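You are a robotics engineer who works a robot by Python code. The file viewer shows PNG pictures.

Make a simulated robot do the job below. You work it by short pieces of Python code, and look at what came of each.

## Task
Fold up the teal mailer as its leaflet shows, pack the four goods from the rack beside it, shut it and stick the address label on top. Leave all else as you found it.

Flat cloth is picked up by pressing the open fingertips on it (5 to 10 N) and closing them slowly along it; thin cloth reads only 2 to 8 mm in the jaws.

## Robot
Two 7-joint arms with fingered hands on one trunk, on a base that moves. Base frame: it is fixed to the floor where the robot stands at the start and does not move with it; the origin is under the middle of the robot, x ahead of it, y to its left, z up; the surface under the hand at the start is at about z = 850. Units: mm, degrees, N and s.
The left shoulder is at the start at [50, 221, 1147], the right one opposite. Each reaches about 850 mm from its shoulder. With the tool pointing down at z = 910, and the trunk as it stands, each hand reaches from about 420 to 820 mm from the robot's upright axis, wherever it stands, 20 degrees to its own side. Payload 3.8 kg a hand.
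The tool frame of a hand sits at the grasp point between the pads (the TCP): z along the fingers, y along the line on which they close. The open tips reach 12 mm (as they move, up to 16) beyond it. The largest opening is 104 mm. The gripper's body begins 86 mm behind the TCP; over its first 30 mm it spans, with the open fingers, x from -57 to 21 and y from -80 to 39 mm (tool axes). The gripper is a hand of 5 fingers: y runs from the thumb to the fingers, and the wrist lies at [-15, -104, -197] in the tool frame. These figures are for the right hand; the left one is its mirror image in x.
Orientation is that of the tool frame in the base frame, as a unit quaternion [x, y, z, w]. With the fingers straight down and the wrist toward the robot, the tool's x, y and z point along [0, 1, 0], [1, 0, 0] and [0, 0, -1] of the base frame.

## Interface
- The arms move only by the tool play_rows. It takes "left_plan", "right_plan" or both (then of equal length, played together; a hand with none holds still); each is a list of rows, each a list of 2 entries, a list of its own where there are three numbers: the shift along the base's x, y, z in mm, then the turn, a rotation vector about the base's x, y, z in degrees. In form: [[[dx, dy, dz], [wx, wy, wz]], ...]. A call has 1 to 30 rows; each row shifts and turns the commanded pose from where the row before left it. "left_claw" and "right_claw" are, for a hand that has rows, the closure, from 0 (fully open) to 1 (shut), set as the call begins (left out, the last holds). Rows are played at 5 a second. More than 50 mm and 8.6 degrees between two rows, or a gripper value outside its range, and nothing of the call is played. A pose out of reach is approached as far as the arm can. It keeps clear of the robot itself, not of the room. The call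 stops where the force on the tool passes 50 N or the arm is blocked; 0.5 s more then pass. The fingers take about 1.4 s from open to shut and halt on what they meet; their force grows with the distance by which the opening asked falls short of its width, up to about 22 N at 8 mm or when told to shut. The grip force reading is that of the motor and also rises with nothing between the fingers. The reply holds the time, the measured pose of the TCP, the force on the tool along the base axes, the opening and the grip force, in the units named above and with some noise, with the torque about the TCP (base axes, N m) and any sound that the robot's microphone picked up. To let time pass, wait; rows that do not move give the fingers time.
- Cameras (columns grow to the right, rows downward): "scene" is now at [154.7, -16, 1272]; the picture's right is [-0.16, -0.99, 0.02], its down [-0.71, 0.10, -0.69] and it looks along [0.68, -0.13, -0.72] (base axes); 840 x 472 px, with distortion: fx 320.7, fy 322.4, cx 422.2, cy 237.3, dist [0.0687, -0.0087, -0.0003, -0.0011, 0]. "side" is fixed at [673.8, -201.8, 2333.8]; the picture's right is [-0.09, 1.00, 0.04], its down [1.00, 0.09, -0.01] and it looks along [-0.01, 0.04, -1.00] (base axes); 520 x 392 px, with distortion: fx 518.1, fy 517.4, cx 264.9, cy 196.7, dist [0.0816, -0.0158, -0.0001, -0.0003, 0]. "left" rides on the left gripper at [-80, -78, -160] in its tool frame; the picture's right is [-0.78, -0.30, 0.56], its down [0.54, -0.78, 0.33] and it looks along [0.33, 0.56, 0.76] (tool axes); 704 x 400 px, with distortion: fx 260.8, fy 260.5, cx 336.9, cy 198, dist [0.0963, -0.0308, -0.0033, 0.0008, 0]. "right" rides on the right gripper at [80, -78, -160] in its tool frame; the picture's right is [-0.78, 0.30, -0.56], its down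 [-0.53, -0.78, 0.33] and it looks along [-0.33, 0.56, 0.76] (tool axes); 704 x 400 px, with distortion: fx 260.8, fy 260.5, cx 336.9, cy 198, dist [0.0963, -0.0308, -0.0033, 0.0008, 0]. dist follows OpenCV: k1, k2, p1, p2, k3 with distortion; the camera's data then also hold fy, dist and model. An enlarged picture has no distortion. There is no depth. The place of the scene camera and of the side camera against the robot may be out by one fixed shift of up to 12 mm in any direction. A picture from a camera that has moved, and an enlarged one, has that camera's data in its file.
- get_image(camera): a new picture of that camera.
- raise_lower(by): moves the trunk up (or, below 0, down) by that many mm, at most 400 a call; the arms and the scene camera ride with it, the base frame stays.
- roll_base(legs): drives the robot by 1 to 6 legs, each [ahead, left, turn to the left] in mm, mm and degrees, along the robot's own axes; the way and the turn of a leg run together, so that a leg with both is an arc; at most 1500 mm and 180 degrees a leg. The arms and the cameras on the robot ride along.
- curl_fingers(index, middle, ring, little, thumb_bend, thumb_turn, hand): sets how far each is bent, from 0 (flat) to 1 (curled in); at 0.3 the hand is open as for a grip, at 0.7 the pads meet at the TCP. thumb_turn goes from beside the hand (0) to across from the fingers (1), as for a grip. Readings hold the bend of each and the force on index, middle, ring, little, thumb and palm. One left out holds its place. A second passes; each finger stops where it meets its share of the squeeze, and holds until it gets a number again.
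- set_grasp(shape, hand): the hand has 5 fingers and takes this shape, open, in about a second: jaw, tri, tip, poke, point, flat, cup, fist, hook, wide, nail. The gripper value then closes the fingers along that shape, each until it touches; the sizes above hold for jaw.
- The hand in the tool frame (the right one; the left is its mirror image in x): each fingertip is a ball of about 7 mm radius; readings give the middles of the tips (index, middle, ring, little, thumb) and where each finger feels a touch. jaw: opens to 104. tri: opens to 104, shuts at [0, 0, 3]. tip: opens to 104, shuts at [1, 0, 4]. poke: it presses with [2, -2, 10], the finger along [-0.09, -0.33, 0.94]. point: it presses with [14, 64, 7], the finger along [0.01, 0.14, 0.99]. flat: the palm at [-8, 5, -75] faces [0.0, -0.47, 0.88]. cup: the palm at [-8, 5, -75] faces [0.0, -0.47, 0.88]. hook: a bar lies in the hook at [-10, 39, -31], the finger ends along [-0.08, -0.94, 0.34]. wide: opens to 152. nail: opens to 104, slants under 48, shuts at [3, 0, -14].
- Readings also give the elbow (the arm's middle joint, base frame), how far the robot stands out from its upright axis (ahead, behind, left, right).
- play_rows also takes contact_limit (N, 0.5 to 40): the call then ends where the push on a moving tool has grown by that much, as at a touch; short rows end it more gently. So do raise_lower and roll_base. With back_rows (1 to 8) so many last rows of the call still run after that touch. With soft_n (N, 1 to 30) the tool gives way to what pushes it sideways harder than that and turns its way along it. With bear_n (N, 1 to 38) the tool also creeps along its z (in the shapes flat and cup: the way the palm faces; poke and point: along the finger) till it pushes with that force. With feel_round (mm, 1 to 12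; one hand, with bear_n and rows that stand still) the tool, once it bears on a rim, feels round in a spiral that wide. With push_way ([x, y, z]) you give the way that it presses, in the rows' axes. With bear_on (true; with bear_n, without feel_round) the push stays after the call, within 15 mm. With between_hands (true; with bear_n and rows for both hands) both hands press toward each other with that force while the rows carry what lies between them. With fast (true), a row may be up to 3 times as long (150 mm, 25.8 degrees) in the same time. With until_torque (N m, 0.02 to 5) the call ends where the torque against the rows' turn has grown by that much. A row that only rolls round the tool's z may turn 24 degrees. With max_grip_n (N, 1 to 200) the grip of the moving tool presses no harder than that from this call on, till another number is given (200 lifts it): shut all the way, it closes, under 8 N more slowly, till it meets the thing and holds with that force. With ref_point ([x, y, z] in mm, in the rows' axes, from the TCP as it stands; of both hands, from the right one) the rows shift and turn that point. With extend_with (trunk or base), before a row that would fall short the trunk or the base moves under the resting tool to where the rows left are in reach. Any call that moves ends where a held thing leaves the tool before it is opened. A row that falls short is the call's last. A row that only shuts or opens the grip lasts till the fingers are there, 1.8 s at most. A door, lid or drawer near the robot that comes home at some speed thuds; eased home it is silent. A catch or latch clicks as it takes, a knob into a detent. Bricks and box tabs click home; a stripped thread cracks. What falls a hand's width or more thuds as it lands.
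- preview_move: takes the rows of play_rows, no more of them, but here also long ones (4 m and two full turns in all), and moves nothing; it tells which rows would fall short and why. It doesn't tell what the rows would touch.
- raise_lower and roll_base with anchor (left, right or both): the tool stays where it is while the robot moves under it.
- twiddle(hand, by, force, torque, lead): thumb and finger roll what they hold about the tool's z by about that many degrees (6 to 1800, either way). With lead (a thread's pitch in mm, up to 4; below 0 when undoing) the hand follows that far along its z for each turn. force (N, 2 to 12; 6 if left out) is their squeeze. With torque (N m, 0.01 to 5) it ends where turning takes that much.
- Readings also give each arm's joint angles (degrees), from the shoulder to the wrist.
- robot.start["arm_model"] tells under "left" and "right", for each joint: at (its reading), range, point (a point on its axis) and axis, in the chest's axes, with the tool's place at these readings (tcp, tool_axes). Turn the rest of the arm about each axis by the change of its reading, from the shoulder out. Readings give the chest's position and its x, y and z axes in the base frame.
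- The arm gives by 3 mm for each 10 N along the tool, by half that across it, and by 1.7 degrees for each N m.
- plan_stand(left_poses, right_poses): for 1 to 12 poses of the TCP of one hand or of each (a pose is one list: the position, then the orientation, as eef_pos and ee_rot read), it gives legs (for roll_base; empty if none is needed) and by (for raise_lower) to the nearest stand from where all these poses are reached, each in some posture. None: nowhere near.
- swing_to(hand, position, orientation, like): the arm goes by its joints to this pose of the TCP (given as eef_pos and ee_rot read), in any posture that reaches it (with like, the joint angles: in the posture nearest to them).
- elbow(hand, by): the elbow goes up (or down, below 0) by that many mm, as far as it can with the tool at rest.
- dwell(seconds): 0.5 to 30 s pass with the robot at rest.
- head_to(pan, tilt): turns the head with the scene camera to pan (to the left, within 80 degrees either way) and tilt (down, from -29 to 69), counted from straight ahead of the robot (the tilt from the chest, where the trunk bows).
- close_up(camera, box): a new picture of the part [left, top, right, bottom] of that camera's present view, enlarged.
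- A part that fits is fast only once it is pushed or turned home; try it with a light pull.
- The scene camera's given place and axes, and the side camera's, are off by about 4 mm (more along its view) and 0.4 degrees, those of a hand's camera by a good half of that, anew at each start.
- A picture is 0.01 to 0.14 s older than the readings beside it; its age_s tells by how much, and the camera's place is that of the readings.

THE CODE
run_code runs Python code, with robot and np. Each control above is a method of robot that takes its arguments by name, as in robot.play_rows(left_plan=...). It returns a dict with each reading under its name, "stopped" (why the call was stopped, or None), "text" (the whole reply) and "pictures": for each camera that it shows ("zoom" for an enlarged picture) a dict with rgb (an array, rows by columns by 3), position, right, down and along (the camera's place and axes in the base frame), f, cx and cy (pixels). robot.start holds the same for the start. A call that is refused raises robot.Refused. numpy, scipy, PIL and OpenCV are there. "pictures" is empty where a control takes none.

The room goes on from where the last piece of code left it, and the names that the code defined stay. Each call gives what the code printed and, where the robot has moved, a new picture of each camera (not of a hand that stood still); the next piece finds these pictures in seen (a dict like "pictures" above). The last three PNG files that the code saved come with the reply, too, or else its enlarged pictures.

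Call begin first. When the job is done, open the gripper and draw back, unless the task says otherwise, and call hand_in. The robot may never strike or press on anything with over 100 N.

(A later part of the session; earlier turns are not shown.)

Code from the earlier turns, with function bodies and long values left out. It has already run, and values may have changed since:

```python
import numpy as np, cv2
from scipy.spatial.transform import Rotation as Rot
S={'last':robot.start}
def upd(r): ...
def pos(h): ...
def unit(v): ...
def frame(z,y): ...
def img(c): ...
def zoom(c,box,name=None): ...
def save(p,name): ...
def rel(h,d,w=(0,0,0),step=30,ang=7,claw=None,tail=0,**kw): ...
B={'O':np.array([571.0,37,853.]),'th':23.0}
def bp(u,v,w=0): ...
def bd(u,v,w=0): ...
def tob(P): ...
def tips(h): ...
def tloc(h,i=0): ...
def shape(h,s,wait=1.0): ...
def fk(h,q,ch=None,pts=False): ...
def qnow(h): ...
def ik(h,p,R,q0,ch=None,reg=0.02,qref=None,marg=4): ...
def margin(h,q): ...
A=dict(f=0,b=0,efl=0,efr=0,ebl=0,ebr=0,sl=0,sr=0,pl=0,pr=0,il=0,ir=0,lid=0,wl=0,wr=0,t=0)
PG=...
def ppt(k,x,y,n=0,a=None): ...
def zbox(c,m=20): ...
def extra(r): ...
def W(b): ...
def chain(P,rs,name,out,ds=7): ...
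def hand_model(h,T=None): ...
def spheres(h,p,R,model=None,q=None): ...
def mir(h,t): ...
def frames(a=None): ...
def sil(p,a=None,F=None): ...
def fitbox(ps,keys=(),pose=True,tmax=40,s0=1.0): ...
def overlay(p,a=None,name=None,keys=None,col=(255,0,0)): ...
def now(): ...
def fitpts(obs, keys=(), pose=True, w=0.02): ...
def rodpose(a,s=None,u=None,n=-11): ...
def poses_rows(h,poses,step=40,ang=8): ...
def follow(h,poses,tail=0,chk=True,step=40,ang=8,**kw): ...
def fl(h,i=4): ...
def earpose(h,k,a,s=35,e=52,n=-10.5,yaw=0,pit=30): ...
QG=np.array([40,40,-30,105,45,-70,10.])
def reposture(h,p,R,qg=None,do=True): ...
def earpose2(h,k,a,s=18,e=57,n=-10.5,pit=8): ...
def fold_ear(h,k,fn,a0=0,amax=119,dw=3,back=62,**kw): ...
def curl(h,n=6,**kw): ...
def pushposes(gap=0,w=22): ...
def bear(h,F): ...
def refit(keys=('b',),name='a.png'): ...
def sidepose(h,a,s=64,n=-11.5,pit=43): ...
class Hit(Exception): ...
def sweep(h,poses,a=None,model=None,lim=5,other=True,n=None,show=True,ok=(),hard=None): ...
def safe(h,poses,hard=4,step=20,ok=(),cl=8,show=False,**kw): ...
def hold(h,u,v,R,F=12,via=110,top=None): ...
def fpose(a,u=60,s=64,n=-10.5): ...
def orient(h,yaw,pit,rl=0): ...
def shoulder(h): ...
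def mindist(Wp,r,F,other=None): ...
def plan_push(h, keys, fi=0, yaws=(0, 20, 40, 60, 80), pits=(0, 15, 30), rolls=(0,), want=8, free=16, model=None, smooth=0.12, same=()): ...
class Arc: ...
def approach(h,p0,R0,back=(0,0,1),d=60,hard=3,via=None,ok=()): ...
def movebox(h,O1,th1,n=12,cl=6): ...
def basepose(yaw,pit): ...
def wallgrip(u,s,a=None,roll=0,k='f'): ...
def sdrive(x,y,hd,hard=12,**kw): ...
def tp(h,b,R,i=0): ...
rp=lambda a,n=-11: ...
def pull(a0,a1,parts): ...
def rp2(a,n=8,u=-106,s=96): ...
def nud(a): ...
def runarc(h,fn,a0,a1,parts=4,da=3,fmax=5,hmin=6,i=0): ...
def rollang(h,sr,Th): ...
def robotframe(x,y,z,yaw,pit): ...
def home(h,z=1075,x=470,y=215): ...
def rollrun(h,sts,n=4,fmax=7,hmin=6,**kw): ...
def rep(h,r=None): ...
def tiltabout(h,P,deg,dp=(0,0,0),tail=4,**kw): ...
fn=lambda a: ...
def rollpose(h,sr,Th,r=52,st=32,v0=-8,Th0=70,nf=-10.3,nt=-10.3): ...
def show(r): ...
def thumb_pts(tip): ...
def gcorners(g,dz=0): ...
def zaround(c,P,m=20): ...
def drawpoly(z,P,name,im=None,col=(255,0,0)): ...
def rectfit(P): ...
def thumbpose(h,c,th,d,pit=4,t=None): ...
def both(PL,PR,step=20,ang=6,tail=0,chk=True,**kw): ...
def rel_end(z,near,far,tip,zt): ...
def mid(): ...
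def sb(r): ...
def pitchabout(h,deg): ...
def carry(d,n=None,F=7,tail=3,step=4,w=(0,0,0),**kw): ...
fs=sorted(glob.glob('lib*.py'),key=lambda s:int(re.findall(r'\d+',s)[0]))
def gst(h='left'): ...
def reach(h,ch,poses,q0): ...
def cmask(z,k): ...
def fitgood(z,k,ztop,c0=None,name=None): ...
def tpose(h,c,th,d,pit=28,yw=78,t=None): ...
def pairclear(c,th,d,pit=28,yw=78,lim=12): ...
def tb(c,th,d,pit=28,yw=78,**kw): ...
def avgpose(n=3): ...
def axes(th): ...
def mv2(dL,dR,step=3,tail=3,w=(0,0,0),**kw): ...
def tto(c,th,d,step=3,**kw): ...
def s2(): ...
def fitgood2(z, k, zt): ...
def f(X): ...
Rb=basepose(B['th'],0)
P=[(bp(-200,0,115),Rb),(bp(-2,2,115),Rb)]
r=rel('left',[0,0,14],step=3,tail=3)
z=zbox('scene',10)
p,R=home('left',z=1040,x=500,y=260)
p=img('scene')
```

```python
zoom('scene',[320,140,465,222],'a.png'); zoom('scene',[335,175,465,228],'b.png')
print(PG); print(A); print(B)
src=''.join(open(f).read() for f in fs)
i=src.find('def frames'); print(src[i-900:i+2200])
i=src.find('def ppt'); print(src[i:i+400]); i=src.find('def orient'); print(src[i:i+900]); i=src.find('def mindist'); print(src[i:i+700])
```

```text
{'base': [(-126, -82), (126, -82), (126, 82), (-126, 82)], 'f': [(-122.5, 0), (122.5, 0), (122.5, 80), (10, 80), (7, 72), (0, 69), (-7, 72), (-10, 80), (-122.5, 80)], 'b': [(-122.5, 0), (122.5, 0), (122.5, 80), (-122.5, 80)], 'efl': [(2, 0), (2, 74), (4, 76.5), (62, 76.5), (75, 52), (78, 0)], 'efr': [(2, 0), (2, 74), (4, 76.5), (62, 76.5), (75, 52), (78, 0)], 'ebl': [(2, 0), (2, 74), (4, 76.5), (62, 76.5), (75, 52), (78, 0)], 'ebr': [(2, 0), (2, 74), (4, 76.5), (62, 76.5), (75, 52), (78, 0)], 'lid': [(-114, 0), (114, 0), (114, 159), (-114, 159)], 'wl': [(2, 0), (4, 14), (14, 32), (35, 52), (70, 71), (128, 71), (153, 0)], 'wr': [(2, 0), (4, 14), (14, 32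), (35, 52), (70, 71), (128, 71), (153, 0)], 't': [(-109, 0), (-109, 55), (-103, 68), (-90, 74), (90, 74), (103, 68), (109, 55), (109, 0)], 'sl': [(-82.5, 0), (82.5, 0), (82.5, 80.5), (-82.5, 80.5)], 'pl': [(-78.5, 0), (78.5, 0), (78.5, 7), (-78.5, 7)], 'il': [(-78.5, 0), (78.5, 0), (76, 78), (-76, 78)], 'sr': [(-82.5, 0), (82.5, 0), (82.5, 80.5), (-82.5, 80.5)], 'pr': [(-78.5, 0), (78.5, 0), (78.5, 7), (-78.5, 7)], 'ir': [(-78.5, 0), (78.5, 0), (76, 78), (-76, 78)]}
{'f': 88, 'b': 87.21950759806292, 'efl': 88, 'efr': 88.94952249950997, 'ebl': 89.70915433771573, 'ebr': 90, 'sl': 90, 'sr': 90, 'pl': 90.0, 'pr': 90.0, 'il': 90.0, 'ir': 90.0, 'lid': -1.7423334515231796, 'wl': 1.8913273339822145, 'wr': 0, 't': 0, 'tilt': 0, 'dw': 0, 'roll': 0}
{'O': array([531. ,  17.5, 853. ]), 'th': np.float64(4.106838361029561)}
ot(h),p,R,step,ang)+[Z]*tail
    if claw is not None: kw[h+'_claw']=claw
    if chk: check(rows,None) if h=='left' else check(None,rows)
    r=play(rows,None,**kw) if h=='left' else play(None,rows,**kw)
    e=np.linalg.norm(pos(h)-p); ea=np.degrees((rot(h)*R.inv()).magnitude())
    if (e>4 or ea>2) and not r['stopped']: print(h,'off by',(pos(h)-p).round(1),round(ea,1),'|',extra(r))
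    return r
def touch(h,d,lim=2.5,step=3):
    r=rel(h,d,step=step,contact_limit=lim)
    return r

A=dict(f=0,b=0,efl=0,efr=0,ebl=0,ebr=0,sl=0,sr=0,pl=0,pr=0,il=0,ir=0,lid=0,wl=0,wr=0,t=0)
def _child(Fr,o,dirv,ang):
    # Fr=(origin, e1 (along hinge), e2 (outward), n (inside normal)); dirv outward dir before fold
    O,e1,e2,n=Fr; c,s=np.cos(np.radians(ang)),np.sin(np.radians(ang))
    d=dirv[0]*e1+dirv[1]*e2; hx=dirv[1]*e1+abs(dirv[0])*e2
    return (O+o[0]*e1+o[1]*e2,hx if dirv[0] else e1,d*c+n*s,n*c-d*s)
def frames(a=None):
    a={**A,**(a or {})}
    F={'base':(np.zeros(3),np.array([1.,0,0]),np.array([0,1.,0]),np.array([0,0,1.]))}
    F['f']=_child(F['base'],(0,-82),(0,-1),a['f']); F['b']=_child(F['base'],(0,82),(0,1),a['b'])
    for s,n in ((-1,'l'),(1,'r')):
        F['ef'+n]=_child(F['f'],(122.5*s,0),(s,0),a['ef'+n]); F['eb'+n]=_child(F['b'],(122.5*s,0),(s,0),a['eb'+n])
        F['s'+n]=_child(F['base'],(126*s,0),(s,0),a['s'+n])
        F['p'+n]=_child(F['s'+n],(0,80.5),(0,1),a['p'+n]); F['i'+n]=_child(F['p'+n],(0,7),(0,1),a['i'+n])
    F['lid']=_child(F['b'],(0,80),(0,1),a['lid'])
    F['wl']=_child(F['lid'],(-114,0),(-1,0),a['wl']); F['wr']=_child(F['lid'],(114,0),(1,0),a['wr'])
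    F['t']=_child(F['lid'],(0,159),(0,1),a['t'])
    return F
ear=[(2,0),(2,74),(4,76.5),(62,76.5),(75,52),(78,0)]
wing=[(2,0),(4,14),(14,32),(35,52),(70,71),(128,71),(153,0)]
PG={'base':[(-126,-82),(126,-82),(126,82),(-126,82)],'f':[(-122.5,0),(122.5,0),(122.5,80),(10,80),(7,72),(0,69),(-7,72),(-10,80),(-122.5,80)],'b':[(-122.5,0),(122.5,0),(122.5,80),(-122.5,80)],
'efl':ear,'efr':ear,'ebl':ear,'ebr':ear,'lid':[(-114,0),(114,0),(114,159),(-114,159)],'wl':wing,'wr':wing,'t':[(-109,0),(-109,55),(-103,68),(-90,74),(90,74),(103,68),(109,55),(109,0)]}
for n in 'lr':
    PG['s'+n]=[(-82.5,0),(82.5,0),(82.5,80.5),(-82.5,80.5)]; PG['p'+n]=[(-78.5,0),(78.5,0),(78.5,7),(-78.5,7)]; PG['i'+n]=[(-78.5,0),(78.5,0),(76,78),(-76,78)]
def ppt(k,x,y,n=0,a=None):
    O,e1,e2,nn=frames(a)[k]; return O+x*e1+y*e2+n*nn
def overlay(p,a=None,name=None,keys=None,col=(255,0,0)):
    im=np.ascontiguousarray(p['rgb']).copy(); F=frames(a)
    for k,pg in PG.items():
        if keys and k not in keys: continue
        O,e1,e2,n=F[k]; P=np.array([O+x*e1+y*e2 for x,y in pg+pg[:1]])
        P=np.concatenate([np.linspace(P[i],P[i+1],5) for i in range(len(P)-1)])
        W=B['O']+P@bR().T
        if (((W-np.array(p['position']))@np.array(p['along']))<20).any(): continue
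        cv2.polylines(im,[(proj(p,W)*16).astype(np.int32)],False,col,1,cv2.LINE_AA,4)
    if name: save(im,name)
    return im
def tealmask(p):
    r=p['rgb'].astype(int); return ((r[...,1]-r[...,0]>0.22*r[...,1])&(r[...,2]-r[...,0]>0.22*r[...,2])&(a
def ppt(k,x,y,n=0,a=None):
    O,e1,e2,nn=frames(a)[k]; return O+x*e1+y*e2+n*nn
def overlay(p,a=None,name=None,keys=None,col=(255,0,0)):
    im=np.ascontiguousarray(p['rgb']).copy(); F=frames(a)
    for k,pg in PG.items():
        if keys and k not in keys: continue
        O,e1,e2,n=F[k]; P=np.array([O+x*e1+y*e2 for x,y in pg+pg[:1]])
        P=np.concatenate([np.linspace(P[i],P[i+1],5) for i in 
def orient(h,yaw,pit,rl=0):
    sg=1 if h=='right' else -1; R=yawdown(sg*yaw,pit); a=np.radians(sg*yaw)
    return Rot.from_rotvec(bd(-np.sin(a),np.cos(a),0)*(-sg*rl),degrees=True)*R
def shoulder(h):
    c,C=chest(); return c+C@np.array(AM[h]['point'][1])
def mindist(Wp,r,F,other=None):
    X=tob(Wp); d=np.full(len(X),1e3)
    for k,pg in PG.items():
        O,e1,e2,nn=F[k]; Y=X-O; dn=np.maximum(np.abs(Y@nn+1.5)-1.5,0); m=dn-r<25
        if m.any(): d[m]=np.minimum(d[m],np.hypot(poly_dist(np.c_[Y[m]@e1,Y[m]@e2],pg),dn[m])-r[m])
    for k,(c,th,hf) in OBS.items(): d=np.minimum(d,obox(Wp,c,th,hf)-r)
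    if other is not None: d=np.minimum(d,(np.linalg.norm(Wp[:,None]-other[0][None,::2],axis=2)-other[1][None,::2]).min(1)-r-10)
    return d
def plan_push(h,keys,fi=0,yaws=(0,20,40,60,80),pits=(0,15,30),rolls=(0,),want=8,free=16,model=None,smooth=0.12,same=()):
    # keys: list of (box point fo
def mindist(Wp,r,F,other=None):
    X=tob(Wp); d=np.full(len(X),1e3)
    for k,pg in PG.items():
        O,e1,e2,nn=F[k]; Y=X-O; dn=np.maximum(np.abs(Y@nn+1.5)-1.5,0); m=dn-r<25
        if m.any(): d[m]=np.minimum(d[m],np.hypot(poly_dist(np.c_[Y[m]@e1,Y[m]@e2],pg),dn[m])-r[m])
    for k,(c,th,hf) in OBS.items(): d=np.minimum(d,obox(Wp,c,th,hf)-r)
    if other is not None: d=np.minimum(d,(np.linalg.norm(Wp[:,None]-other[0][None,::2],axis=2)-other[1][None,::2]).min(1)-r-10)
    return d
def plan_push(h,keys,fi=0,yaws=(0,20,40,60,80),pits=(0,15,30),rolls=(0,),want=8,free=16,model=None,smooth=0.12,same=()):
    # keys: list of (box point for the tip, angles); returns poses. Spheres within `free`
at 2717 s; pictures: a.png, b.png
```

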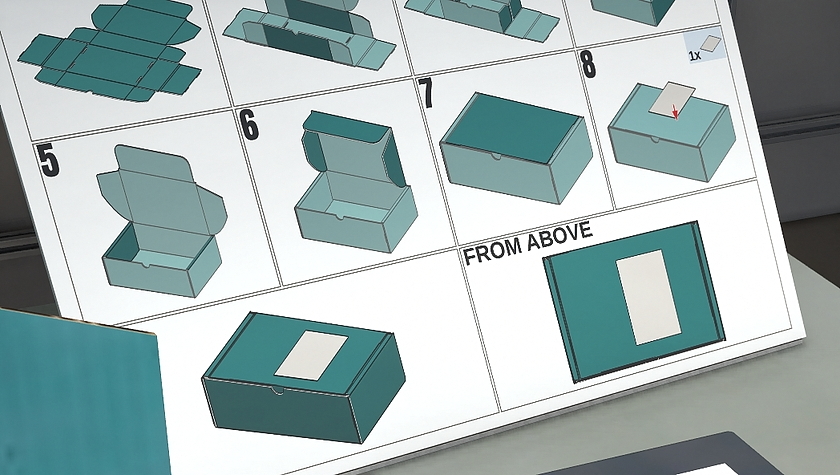

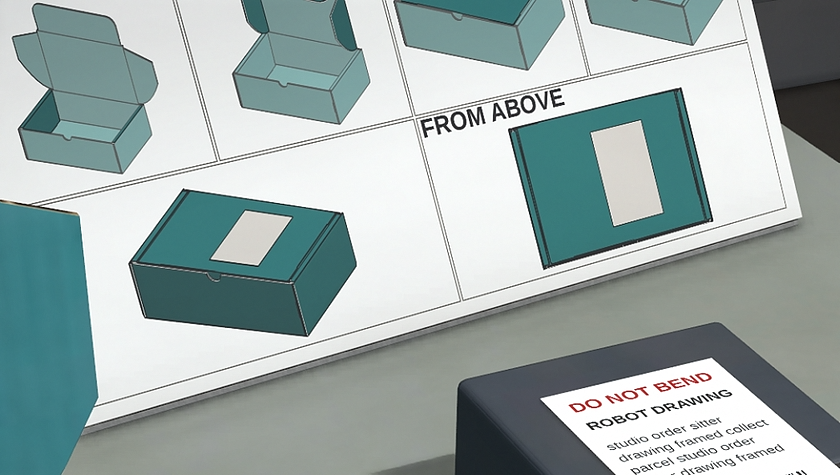

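```python
Hm=cv2.getPerspectiveTransform(np.float32([(509,129),(681,88),(713,221),(543,269)]),np.float32([(-129,85),(129,85),(129,-85),(-129,-85)]))
LB=cv2.perspectiveTransform(np.float32([[(590,132),(641,120),(663,213),(611,227)]]),Hm)[0]; print(LB.round(1),LB.mean(0))
upd(robot.head_to(pan=0,tilt=36))
safe('right',[robotframe(420,-450,1050,-30,5),robotframe(480,-340,1050,-5,12),home('right',z=1040,x=500,y=280)],hard=10,step=30,cl=None)
for h in ('left','right'):
    rel(h,[0,0,0],max_grip_n=200); shape(h,'point'); print(S['last'][h+'_fingertips'])
src='''
def corr(z,cam):
    z=dict(z); bh=S['last']['robot x, y, heading'][2]
    d={'scene':Rot.from_euler('z',bh-4,degrees=True).apply([6.0,-2.5,0]),'side':np.array([4.5,-4,0])}.get(cam,np.zeros(3))
    z['position']=(np.array(z['position'],float)+d).tolist(); return z
def refit2(keys=(),pose=True,cams=('scene','side'),m=25,s0=1.0):
    Zs=[corr(zbox(c,m),c) for c in cams]; fitbox(Zs,list(keys),pose=pose,s0=s0)
    for z,n in zip(Zs,('a.png','b.png','c.png')): overlay(z,name=n,keys=['lid','wl','wr','t','f','b','pl','pr'])
    return Zs
'''
exec(src); open('lib35.py','w').write(src)
B0={'O':B['O'].copy(),'th':B['th']}
Zs=refit2(['b','lid','t','wl','wr'],s0=0.5)
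```

```text
[[-18.4  58.8]
 [ 58.7  58.3]
 [ 58.1 -58.9]
 [-21.2 -58.5]] [19.271313   -0.05825329]
[[-14.0, 62.7, 0.3], [10.6, -7.3, -57.5], [25.5, -10.5, -63.0], [36.3, -8.9, -66.5], [-17.8, 29.9, -27.2]]
[[14.2, 63.1, 0.7], [-10.5, -7.6, -57.2], [-25.7, -8.8, -62.7], [-36.4, -10.0, -68.3], [17.0, 31.2, -27.3]]
fit [529.7  17.  853. ] 4.5 {'b': 87.1, 'lid': -3.2, 't': 4.5, 'wl': -1.2, 'wr': 2.0} 38964 1s
at 2728 s; pictures: scene, right, left, side, a.png, b.png
```

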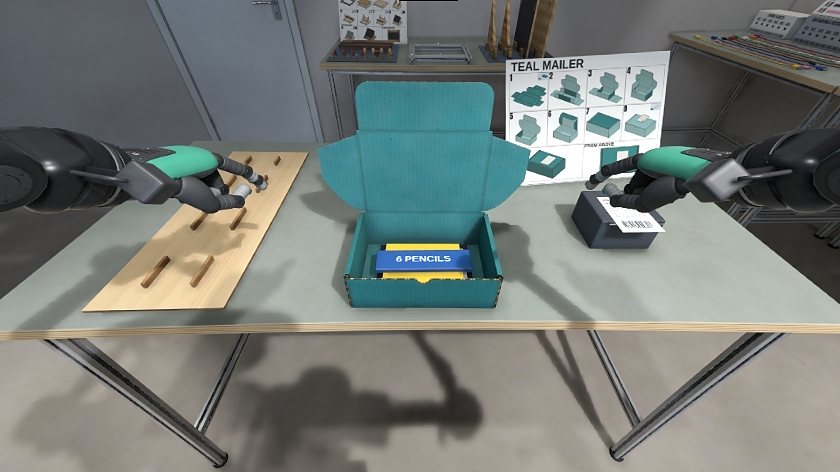

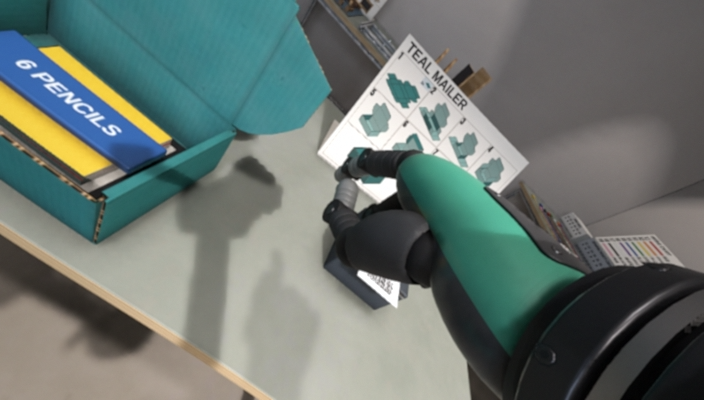

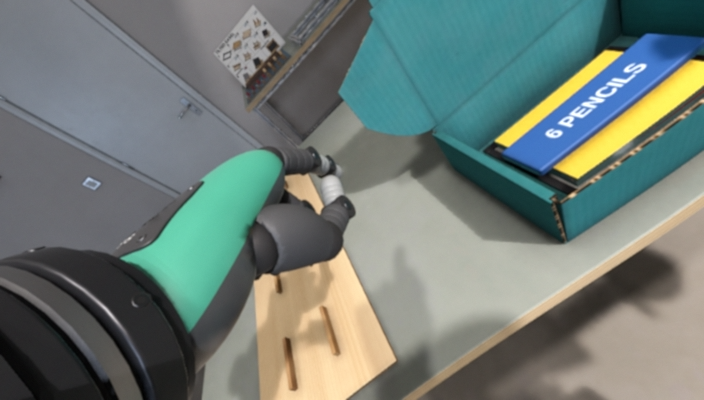

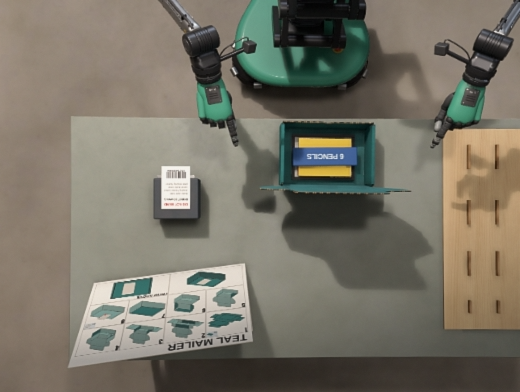

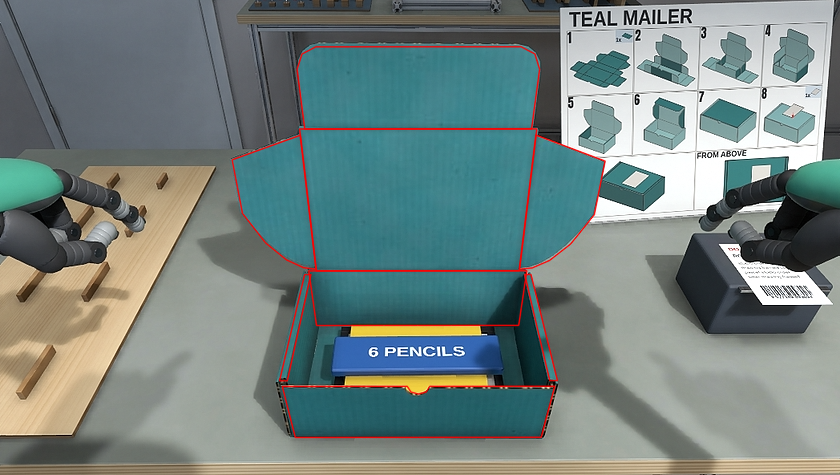

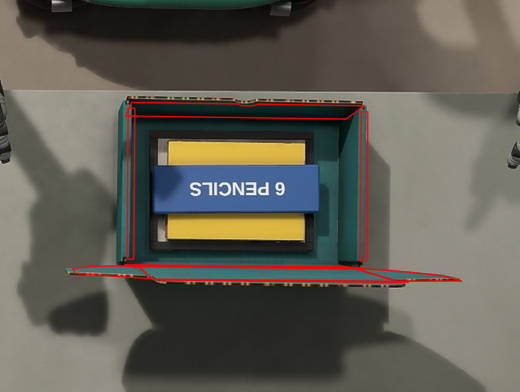

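```python
src='''
def fingerR(h,az,el,roll,fd=(0.06,0.39,0.92)):
    # index finger points at azimuth az (from +v toward +u, box frame), elevation el (down>0); roll about the finger (0: back of hand up)
    a,e=np.radians([az,el]); d=bd(np.sin(a)*np.cos(e),np.cos(a)*np.cos(e),-np.sin(e))
    up=bd(np.sin(a)*np.sin(e),np.cos(a)*np.sin(e),np.cos(e))
    R0=frame(d,up); f=unit(mir(h,fd))
    R1=frame(f,unit(np.array([0,1,0])-f*f[1]))
    return Rot.from_rotvec(d*roll,degrees=True)*R0*R1.inv()
def armsph(h,q,ch=None):
    P=fk(h,q,ch,True)[2]; o=[]; chain([P[5],P[4],P[3]],[30,36,58],'forearm',o,25)
    return np.array([x[0] for x in o]),np.array([x[1] for x in o])
def search(h,P,states,azs,els,rolls,fi=0,free=18,other=None,top=8,ch=None,q0=None,want=15):
    M=hand_model(h); t=tloc(h,fi); far=np.linalg.norm(M[0]-t,axis=1)>free; Fs=[frames(a) for a in states]; out=[]
    for az in azs:
        for el in els:
            for rl in rolls:
                R=fingerR(h,az,el,rl); p=W(P)-R.apply(t); Wp=p+R.apply(M[0][far])
                d=min(mindist(Wp,M[1][far],F,other).min() for F in Fs); out.append((d,az,el,rl,p,R))
    out.sort(key=lambda x:-x[0]); res=[]
    for d,az,el,rl,p,R in out[:70]:
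        q,e=ik(h,p,R,QG if q0 is None else q0,ch,qref=QG)
        if e>2: continue
        a,r=armsph(h,q,ch); d2=min(mindist(a,r,F,other).min() for F in Fs)
        res.append((min(d,d2,want)+min(margin(h,q).min(),30)*.2,round(d,1),round(d2),az,el,rl,int(margin(h,q).min()),q.round().astype(int).tolist()))
    res.sort(key=lambda x:-x[0])
    for x in res[:top]: print('  ',x[1:])
    return res
'''
exec(src); open('lib36.py','w').write(src)
A['t']=2; A['lid']=-2.5; A['wl']=0; A['wr']=0
Ps=ppt('lid',-10,125,7.3,{'lid':3})
print(Ps)
res=search('left',Ps,[{'lid':3,'t':t} for t in (0,60,85,105)],(0,20,40,55),(-10,5,20),(-90,-60,-30,0,30))
```

```text
[-10.          78.58903069 204.88562074]
   (np.float64(14.5), 88, 0, -10, -90, 4, [35, -4, -50, 82, -71, -66, 168])
   (np.float64(13.4), 130, 20, -10, -90, 4, [11, -19, -20, 98, -60, -16, 131])
   (np.float64(11.7), 70, 40, -10, -90, 7, [12, -15, -9, 102, 44, -24, 36])
   (np.float64(8.3), 88, 20, -10, -60, 15, [39, 19, -59, 92, -67, -50, 157])
   (np.float64(6.2), 55, 55, -10, -90, 24, [19, 2, -12, 97, 72, -31, 29])
   (np.float64(7.6), 79, 0, -10, -60, 18, [49, 7, -71, 79, -61, -78, 154])
   (np.float64(2.3), 65, 0, -10, 30, 50, [51, 28, -75, 93, -69, -62, 77])
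   (np.float64(2.0), 30, 40, -10, -60, 30, [20, 8, -25, 94, 54, 1, 20])
at 2728 s; pictures: none, as the robot has not moved
```

```python
for u,s in ((-10,105),(-50,110),(-70,125)):
    Ps=ppt('lid',u,s,7.3,{'lid':8}); print(u,s,Ps.round())
    res=search('left',Ps,[{'lid':8,'t':t} for t in (0,70,95)],(10,25,40,55,70),(-20,-5,10,25),(-90,-60,-30,0,30),top=6)
```

```text
-10 105 [-10.  69. 184.]
   (np.float64(16.8), 126, 10, 10, -30, 35, [28, 13, -46, 102, -50, -53, 95])
   (np.float64(18.0), 153, 10, 10, -60, 27, [28, 5, -45, 101, -48, -60, 116])
   (np.float64(13.8), 102, 10, 10, 0, 36, [23, 13, -38, 105, -48, -38, 61])
   (np.float64(13.5), 72, 40, 10, 0, 46, [34, 33, -39, 97, 40, -5, 1])
   (np.float64(19.2), 157, 10, 10, -90, 17, [27, -5, -39, 100, -44, -63, 132])
   (np.float64(12.2), 69, 40, 10, -30, 35, [19, 12, -21, 103, 34, -21, 12])
-50 110 [-50.  69. 189.]
   (np.float64(19.1), 62, 25, -5, 30, 48, [23, 25, -28, 95, 19, 10, -21])
   (np.float64(16.2), 64, 40, -5, 0, 56, [33, 34, -43, 87, 30, 21, 12])
   (np.float64(12.8), 82, 40, -5, 30, 60, [41, 38, -48, 83, 19, 26, 0])
   (np.float64(13.3), 141, 10, 10, -60, 26, [21, 4, -36, 106, -46, -53, 108])
   (np.float64(20.2), 134, 10, -5, -90, 16, [25, 7, -42, 100, -58, -52, 155])
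   (np.float64(12.2), 92, 40, 10, -30, 39, [19, 20, -19, 105, 42, -20, 11])
-70 125 [-70.  68. 204.]
   (np.float64(16.4), 100, 10, -5, -60, 31, [29, 18, -48, 101, -62, -53, 141])
   (np.float64(14.1), 69, 40, -5, -30, 48, [25, 31, -33, 96, 45, 10, 21])
   (np.float64(16.3), 136, 10, -5, -90, 23, [18, 1, -33, 104, -57, -45, 145])
   (np.float64(13.2), 79, 40, -5, 0, 54, [34, 38, -42, 89, 31, 21, 14])
   (np.float64(13.1), 97, 40, -5, 30, 58, [41, 42, -47, 86, 19, 26, 3])
   (np.float64(13.0), 84, 25, -5, 30, 46, [23, 29, -27, 98, 20, 9, -19])
at 2728 s; pictures: none, as the robot has not moved
```

```python
sdrive(15,30,4.2)
Ps=ppt('lid',-50,115,7.3,{'lid':8})
res=search('left',Ps,[{'lid':8,'t':t} for t in (0,70,95)],(25,32,40),(-10,-3,5),(-15,0,15,30),top=5)
A0=dict(A); A['lid']=12
arc=Arc('right','t',-68,60,-10.3,[-10,10,30,50,70,85,100],fi=0,rest=0,yaws=(20,40,60,80),pits=(-15,0,15,30),rolls=(-15,0,15))
A.update(A0)
```

```text
base [15.5, 32.0, 4.3] None stops so far: 1, the hardest at 53 N
   (np.float64(18.7), 67, 32, -3, 15, 39, [16, 23, -29, 105, 23, 6, -15])
   (np.float64(17.4), 56, 25, -3, 15, 34, [9, 11, -23, 107, 16, 2, -21])
   (np.float64(16.0), 70, 40, -3, 0, 42, [21, 29, -35, 102, 32, 10, 0])
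   (np.float64(15.3), 80, 40, -3, 15, 43, [26, 34, -39, 100, 27, 13, -4])
   (np.float64(14.9), 61, 40, -3, -15, 40, [17, 24, -31, 104, 37, 6, 3])
(20, -15, -15) c14 e0 m4 | (20, -15, -15) c12 e0 m4 | (20, -15, -15) c17 e0 m4 | (20, -15, -15) c21 e0 m4 | (20, -15, -15) c22 e0 m5 | (20, -15, -15) c21 e0 m6 | (20, -15, -15) c18 e0 m7
at 2729 s; pictures: scene, right, left, side
```

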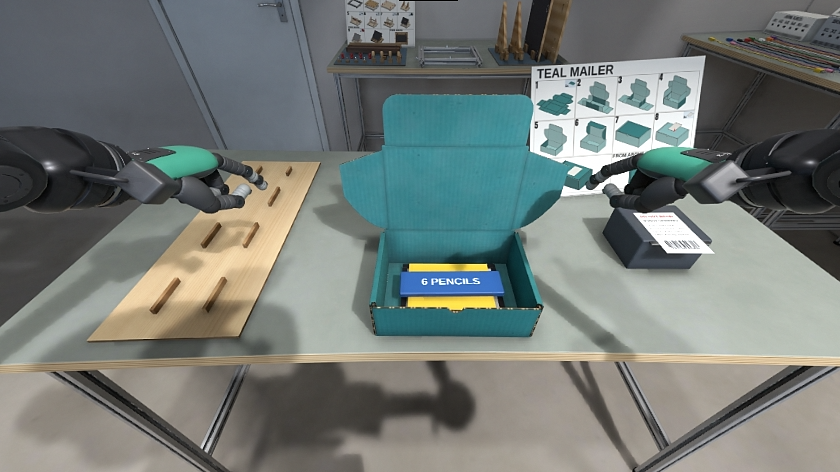

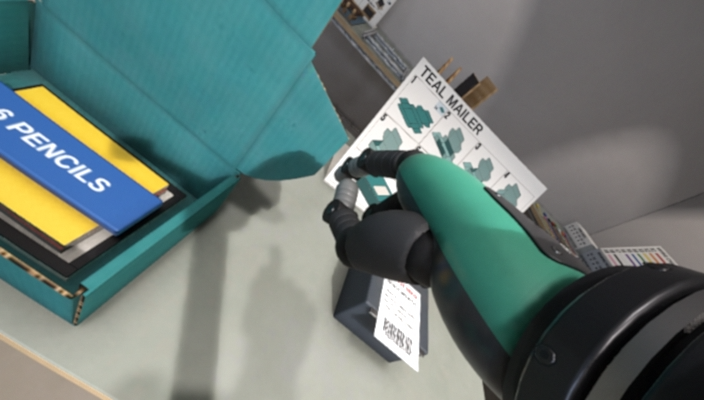

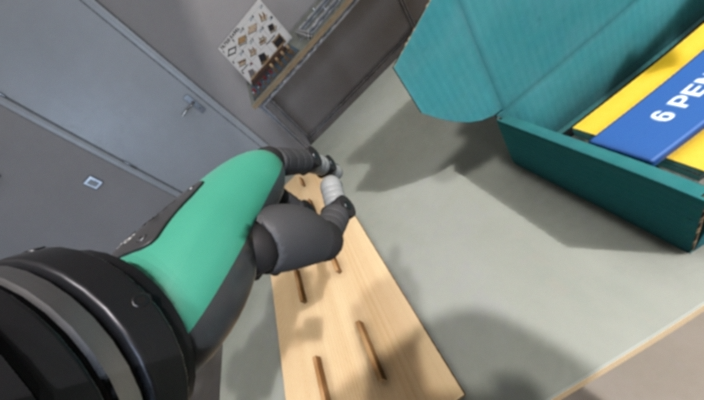

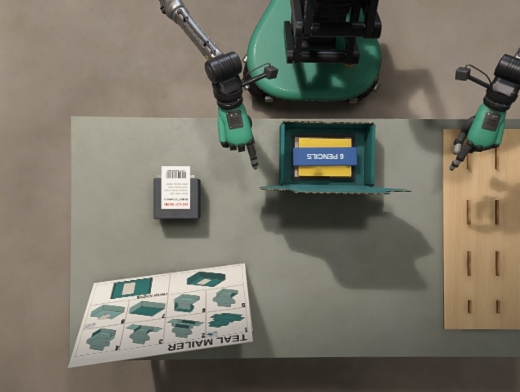

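```python
src='''
def evalarc(h,R,pts,states,fi=0,free=16,other=None,q0=None):
    M=hand_model(h); t=tloc(h,fi); far=np.linalg.norm(M[0]-t,axis=1)>free; q=QG.copy() if q0 is None else q0; dm=99; mm=99; em=0
    for P,a in zip(pts,states):
        p=W(P)-R.apply(t); F=frames(a); q,e=ik(h,p,R,q,qref=QG); em=max(em,e); mm=min(mm,margin(h,q).min())
        aa,rr=armsph(h,q); dm=min(dm,mindist(np.vstack([p+R.apply(M[0][far]),aa]),np.r_[M[1][far],rr],F,other).min())
    return round(float(dm),1),int(mm),round(float(em),1),q.round().astype(int).tolist()
'''
exec(src); open('lib37.py','w').write(src)
RS=fingerR('left',32,-3,15); pS=W(Ps)-RS.apply(tloc('left',0)); qS,_=ik('left',pS,RS,QG); oth=spheres('left',pS,RS,None,qS)
sts=[{'lid':12,'t':t} for t in (0,40,70,100)]; pts=[ppt('t',-68,60,-10.3,a) for a in sts]
for yw in (30,50,70):
    for pt in (0,15,30):
        for rl in (-15,0,15):
            print(yw,pt,rl,evalarc('right',orient('right',yw,pt,rl),pts,sts,other=oth))
```

```text
30 0 -15 (5.8, 14, 0.0, [57, 26, -32, 114, 58, -96, 32])
30 0 0 (4.8, 8, 0.0, [62, 23, -38, 116, 48, -103, 30])
30 0 15 (3.0, 4, 0.0, [67, 19, -46, 117, 36, -110, 26])
30 15 -15 (1.1, 17, 0.0, [44, 30, -29, 126, 46, -82, 33])
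30 15 0 (1.1, 15, 0.0, [49, 28, -36, 128, 37, -89, 29])
30 15 15 (0.6, 14, 0.0, [54, 26, -43, 129, 26, -95, 24])
30 30 -15 (-3.4, 10, 0.0, [28, 29, -26, 134, 30, -66, 31])
30 30 0 (-2.0, 9, 0.0, [33, 31, -32, 135, 23, -70, 27])
30 30 15 (-1.7, 8, 0.0, [38, 32, -39, 136, 15, -75, 21])
50 0 -15 (7.8, 15, 0.0, [61, 25, -30, 101, 72, -95, 7])
50 0 0 (5.5, 14, 0.0, [63, 26, -35, 108, 62, -96, 7])
50 0 15 (2.9, 13, 0.0, [65, 26, -41, 115, 50, -98, 6])
50 15 -15 (-5.8, 30, 0.0, [47, 31, -26, 113, 70, -78, 7])
50 15 0 (1.9, 25, 0.0, [50, 33, -31, 119, 60, -78, 5])
50 15 15 (0.6, 19, 0.0, [52, 34, -36, 124, 48, -79, 3])
50 30 -15 (-9.0, 23, 0.0, [33, 34, -22, 120, 66, -59, 3])
50 30 0 (-8.8, 19, 0.0, [36, 38, -26, 124, 58, -57, 0])
50 30 15 (-2.2, 16, 0.0, [38, 41, -31, 128, 48, -56, -3])
70 0 -15 (-0.1, 8, 0.0, [66, 18, -29, 83, 79, -102, -17])
70 0 0 (2.4, 13, 0.0, [66, 23, -33, 96, 72, -97, -18])
70 0 15 (2.9, 18, 0.0, [65, 27, -37, 107, 64, -91, -18])
70 15 -15 (-5.3, 20, 0.0, [54, 24, -24, 94, 83, -89, -19])
70 15 0 (-3.8, 26, 0.0, [54, 28, -27, 103, 77, -83, -23])
70 15 15 (-2.5, 32, 0.0, [53, 33, -30, 112, 69, -76, -26])
70 30 -15 (-7.9, 33, 0.0, [41, 24, -17, 101, 86, -76, -25])
70 30 0 (-6.9, 37, 0.0, [40, 28, -19, 106, 81, -70, -33])
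70 30 15 (-7.2, 32, 0.0, [40, 32, -22, 111, 77, -64, -40])
at 2729 s; pictures: none, as the robot has not moved
```

```python
RP=orient('right',50,0,-15)
dS=bd(np.sin(np.radians(32)),np.cos(np.radians(32)),0)
RS0=fingerR('left',25,12,10)
safe('left',[(W(Ps+[-150,-110,40])-RS0.apply(tloc('left',0)),RS0),(pS-dS*70+[0,0,8],RS),(pS,RS)],hard=5,step=20,cl=None,show=True,tail=2)
def ptk(t,lid,x=60,u=-68,n=-10.3): return ppt('t',u,x,n,{'lid':lid,'t':t})
P0=ptk(-8,-2.5); print(P0)
safe('right',[tp('right',np.array([230,-20,300]),orient('right',25,5,-5)),tp('right',np.array([60,30,355]),RP),tp('right',P0+[0,0,50],RP),tp('right',P0,RP)],hard=3,step=25,cl=None,show=True,tail=2)
print(fl('left',0),fl('right',0))
z=corr(zbox('side',30),'side'); overlay(z,name='b.png',keys=['lid','t']); z=corr(zbox('scene',30),'scene'); overlay(z,name='a.png',keys=['lid','t'])
```

```text
leg 0 ikerr 14.5 q [-17, 23, 11, 140, 64, -27, -42] []
 leg 1 ikerr 5.9 q [7, 37, -28, 119, 66, 11, -51] []
 leg 2 ikerr 0.0 q [20, 29, -35, 105, 64, 10, -50] []
[-68.         125.02090983 294.1589166 ]
 leg 0 ikerr 0.0 q [36, 70, 5, 115, 89, -88, 6] []
 leg 1 ikerr 0.0 q [82, 35, -28, 82, 88, -105, -3] []
 leg 2 ikerr 0.0 q [95, 11, -39, 49, 77, -94, -11] []
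 leg 3 ikerr 0.0 q [87, 14, -40, 56, 77, -91, -10] [(-0.1, 'thumb', 't')]
Traceback (most recent call last):
  File "code265", line 7, in <module>
    safe('right',[tp('right',np.array([230,-20,300]),orient('right',25,5,-5)),tp('right',np.array([60,30,355]),RP),tp('right',P0+[0,0,50],RP),tp('right',P0,RP)],hard=3,step=25,cl=None,show=True,tail=2)
    ~~~~^^^^^^^^^^^^^^^^^^^^^^^^^^^^^^^^^^^^^^^^^^^^^^^^^^^^^^^^^^^^^^^^^^^^^^^^^^^^^^^^^^^^^^^^^^^^^^^^^^^^^^^^^^^^^^^^^^^^^^^^^^^^^^^^^^^^^^^^^^^^^^^^^^^^^^^^^^^^^^^^^^^^^^^^^^^^^^^^^^^^^^^^^^^^^^^^^
Hit: [(-0.1, 'thumb', 't')]
at 2733 s; pictures: scene, left, side
```

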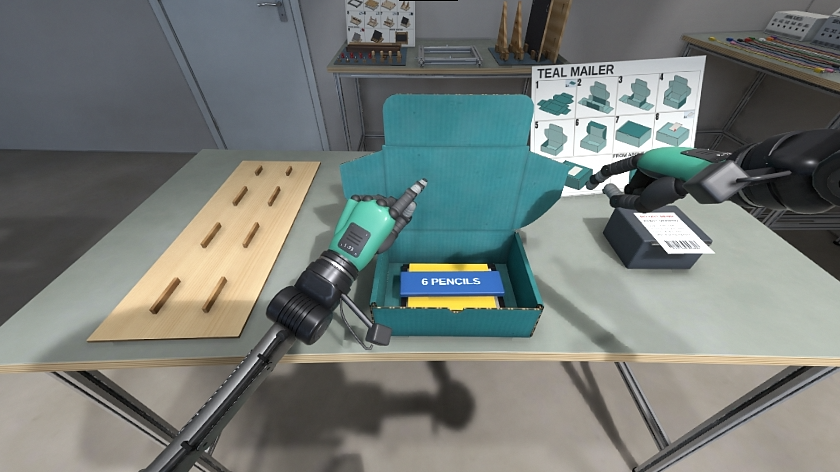

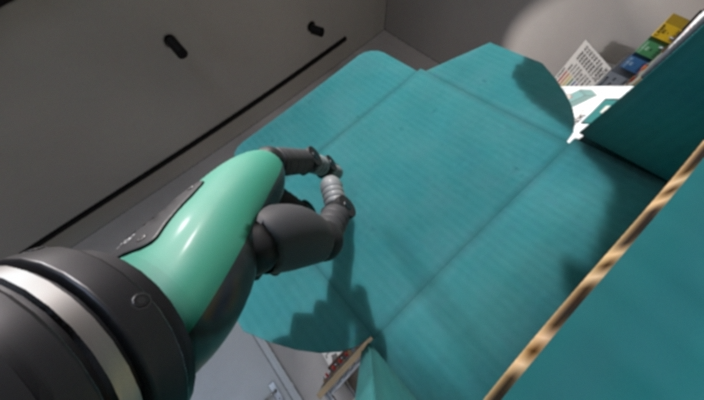

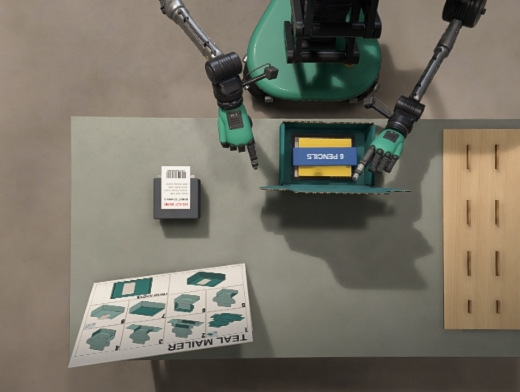

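```python
P0=ptk(-4,-2.5,x=65); print(P0)
safe('right',[tp('right',np.array([230,-20,300]),orient('right',25,5,-5)),tp('right',np.array([60,30,355]),RP),tp('right',P0+[0,0,45],RP),tp('right',P0,RP)],hard=1,step=25,cl=None,show=True,tail=2)
print(fl('left',0),fl('right',0))
z=corr(zbox('side',30),'side'); overlay(z,name='b.png',keys=['lid','t']); z=corr(zbox('scene',30),'scene'); overlay(z,name='a.png',keys=['lid','t'])
```

```text
[-68.         121.87621051 300.62521777]
 leg 0 ikerr 0.0 q [36, 70, 5, 115, 89, -88, 6] []
 leg 1 ikerr 0.0 q [82, 35, -28, 82, 88, -105, -3] []
 leg 2 ikerr 0.0 q [94, 12, -39, 50, 77, -94, -10] []
 leg 3 ikerr 0.0 q [88, 14, -40, 57, 77, -92, -10] []
l tip [-49.0, 71.0, 192.0] ff [0.0, 0.1, 0.1, 0.1, 0.1, 0.1] F [-0.1, 0.4, 0.0] r tip [-68.0, 122.0, 299.0] ff [0.0, 0.1, 0.0, 0.0, 0.0, 0.0] F [-0.2, 0.3, -0.6]
at 2738 s; pictures: scene, right, side, b.png, a.png
```

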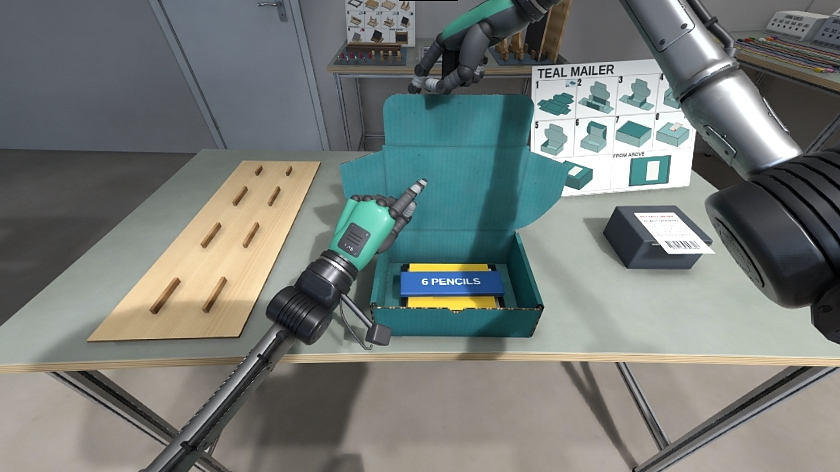

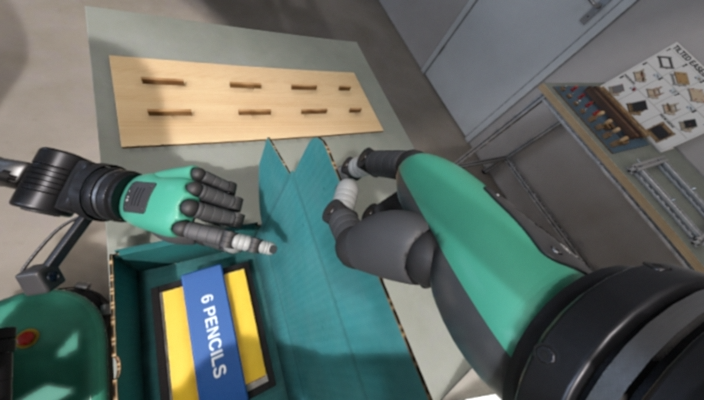

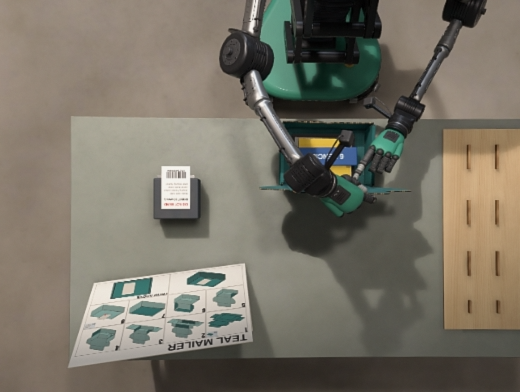

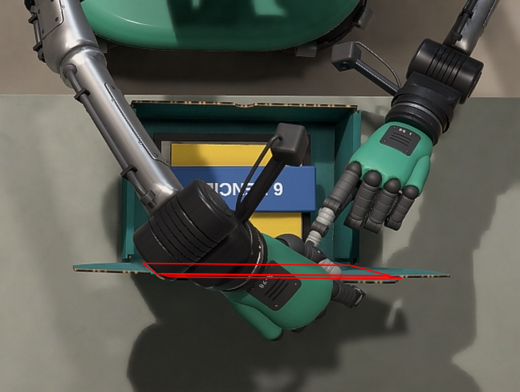

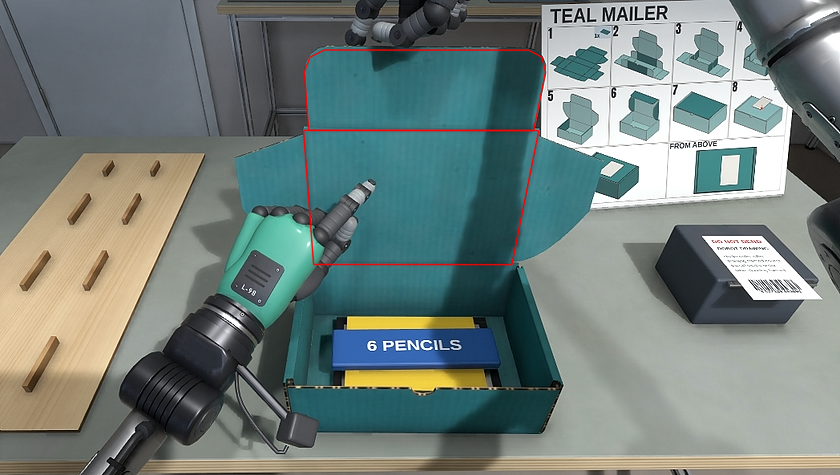

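```python
def f2(): print('   ',fl('left',0),'|',fl('right',0))
def tkrun(sts,x=62):
    for lid,t,xx in sts:
        r=follow('right',[tp('right',ptk(t,lid,x=xx),RP)],step=4,ang=4,tail=3,contact_limit=6); print(lid,t,end=''); f2()
        if r['stopped']: break
tkrun([(0,2,64),(5,8,62),(9,14,61),(10,25,61),(10,38,61)])
zoom('right',[190,100,480,330],'a.png'); z=corr(zbox('scene',30),'scene'); overlay(z,{'lid':10,'t':34},name='b.png',keys=['lid','t','f'])
```

```text
0 2    l tip [-49.0, 71.0, 192.0] ff [0.1, 0.1, 0.0, 0.0, 0.0, 0.0] F [0.4, -0.3, 0.3] | r tip [-68.0, 106.0, 303.0] ff [0.3, 0.0, 0.0, 0.0, 0.0, 0.0] F [-0.2, 0.5, -0.4]
5 8    l tip [-49.0, 71.0, 192.0] ff [0.0, 0.1, 0.0, 0.0, 0.0, 0.0] F [-0.3, -0.1, -0.1] | r tip [-67.0, 80.0, 302.0] ff [0.6, 0.1, 0.0, 0.0, 0.0, 0.1] F [-0.5, 0.6, 0.3]
9 14    l tip [-49.0, 68.0, 191.0] ff [4.6, 0.0, 0.0, 0.1, 0.1, 0.0] F [-0.8, -4.7, -0.9] | r tip [-68.0, 59.0, 300.0] ff [3.1, 0.1, 0.1, 0.1, 0.0, 0.1] F [0.6, 3.3, -0.1]
10 25    l tip [-48.0, 68.0, 191.0] ff [5.7, 0.0, 0.0, 0.1, 0.0, 0.0] F [-0.0, -5.6, -2.2] | r tip [-68.0, 44.0, 296.0] ff [3.9, 0.0, 0.1, 0.0, 0.0, 0.0] F [0.1, 4.3, 0.5]
10 38    l tip [-48.0, 68.0, 191.0] ff [5.8, 0.0, 0.0, 0.0, 0.1, 0.1] F [0.4, -5.4, -2.8] | r tip [-68.0, 31.0, 288.0] ff [4.1, 0.0, 0.0, 0.0, 0.0, 0.0] F [0.1, 4.3, 1.2]
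at 2749 s; pictures: scene, right, left, side, a.png, b.png
```

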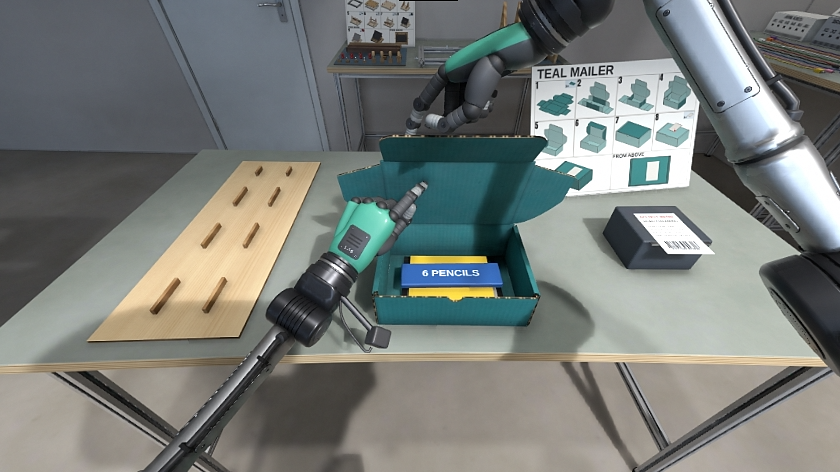

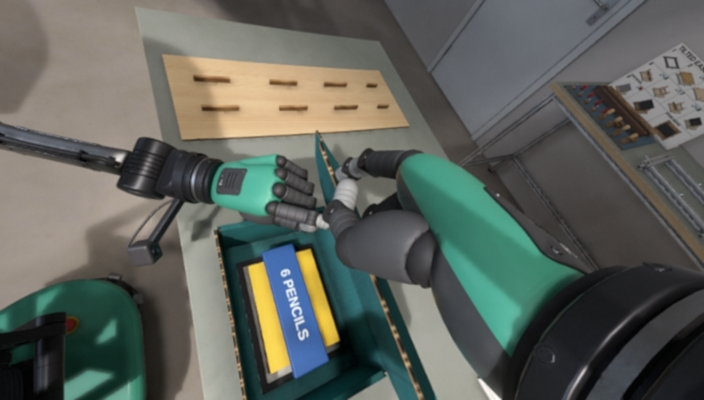

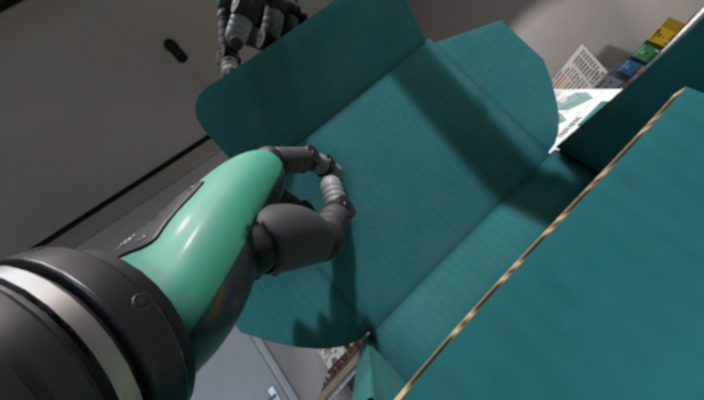

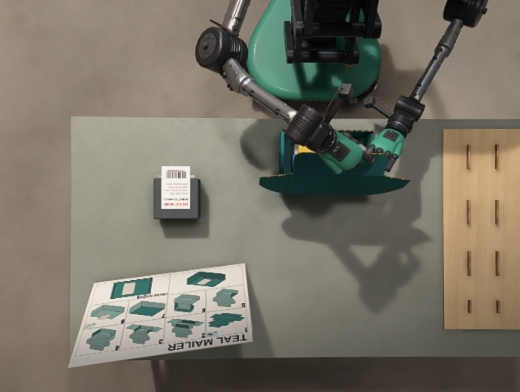

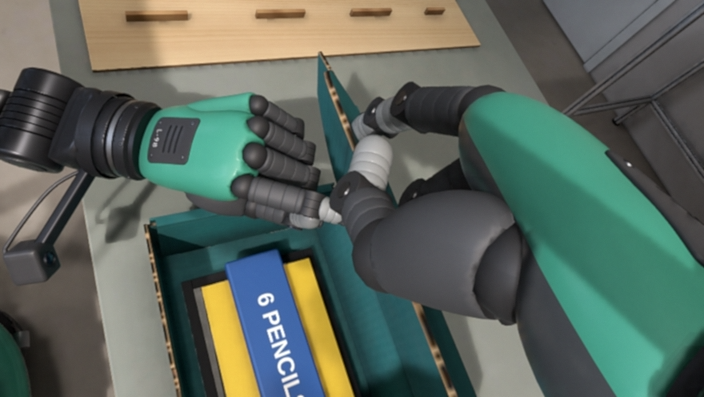

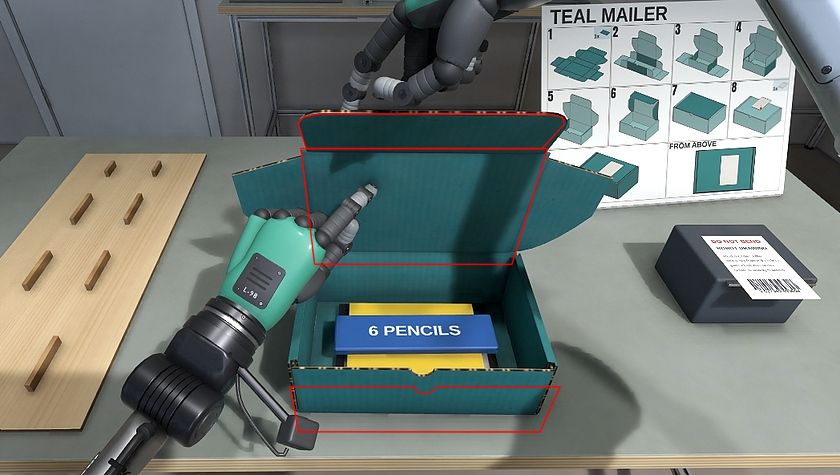

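```python
B['O'][0]+=28; A['lid']=24; A['t']=18
Zs=[corr(zbox('scene',25),'scene'),corr(zbox('side',25),'side'),zoom('left',[150,0,704,400])]
fitbox(Zs[:2],['lid','t','b','tilt'],s0=0.7)
for z,n in zip(Zs,('a.png','b.png','c.png')): overlay(z,name=n,keys=['lid','wl','wr','t','f','b'])
r=upd(robot.dwell(seconds=0.5)); f2()
for h,k in (('left','lid'),('right','t')):
    O,e1,e2,n=frames()[k]; Y=tob(tips(h)[0])-O; print(k,(Y@e1).round(1),(Y@e2).round(1),(Y@n).round(1))
```

```text
fit [552.2  17.7 853. ] 4.2 {'lid': 19.8, 't': 19.3, 'b': 85.9, 'tilt': -1.0} 39424 1s
    l tip [-49.0, 45.0, 191.0] ff [6.0, 0.0, 0.0, 0.0, 0.1, 0.0] F [0.4, -5.3, -2.8] | r tip [-69.0, 9.0, 288.0] ff [4.0, 0.1, 0.0, 0.0, 0.0, 0.0] F [-0.8, 4.5, 1.2]
lid -49.3 118.4 7.8
t -68.9 64.0 -7.0
at 2749 s; pictures: scene, side, a.png, b.png, c.png
```

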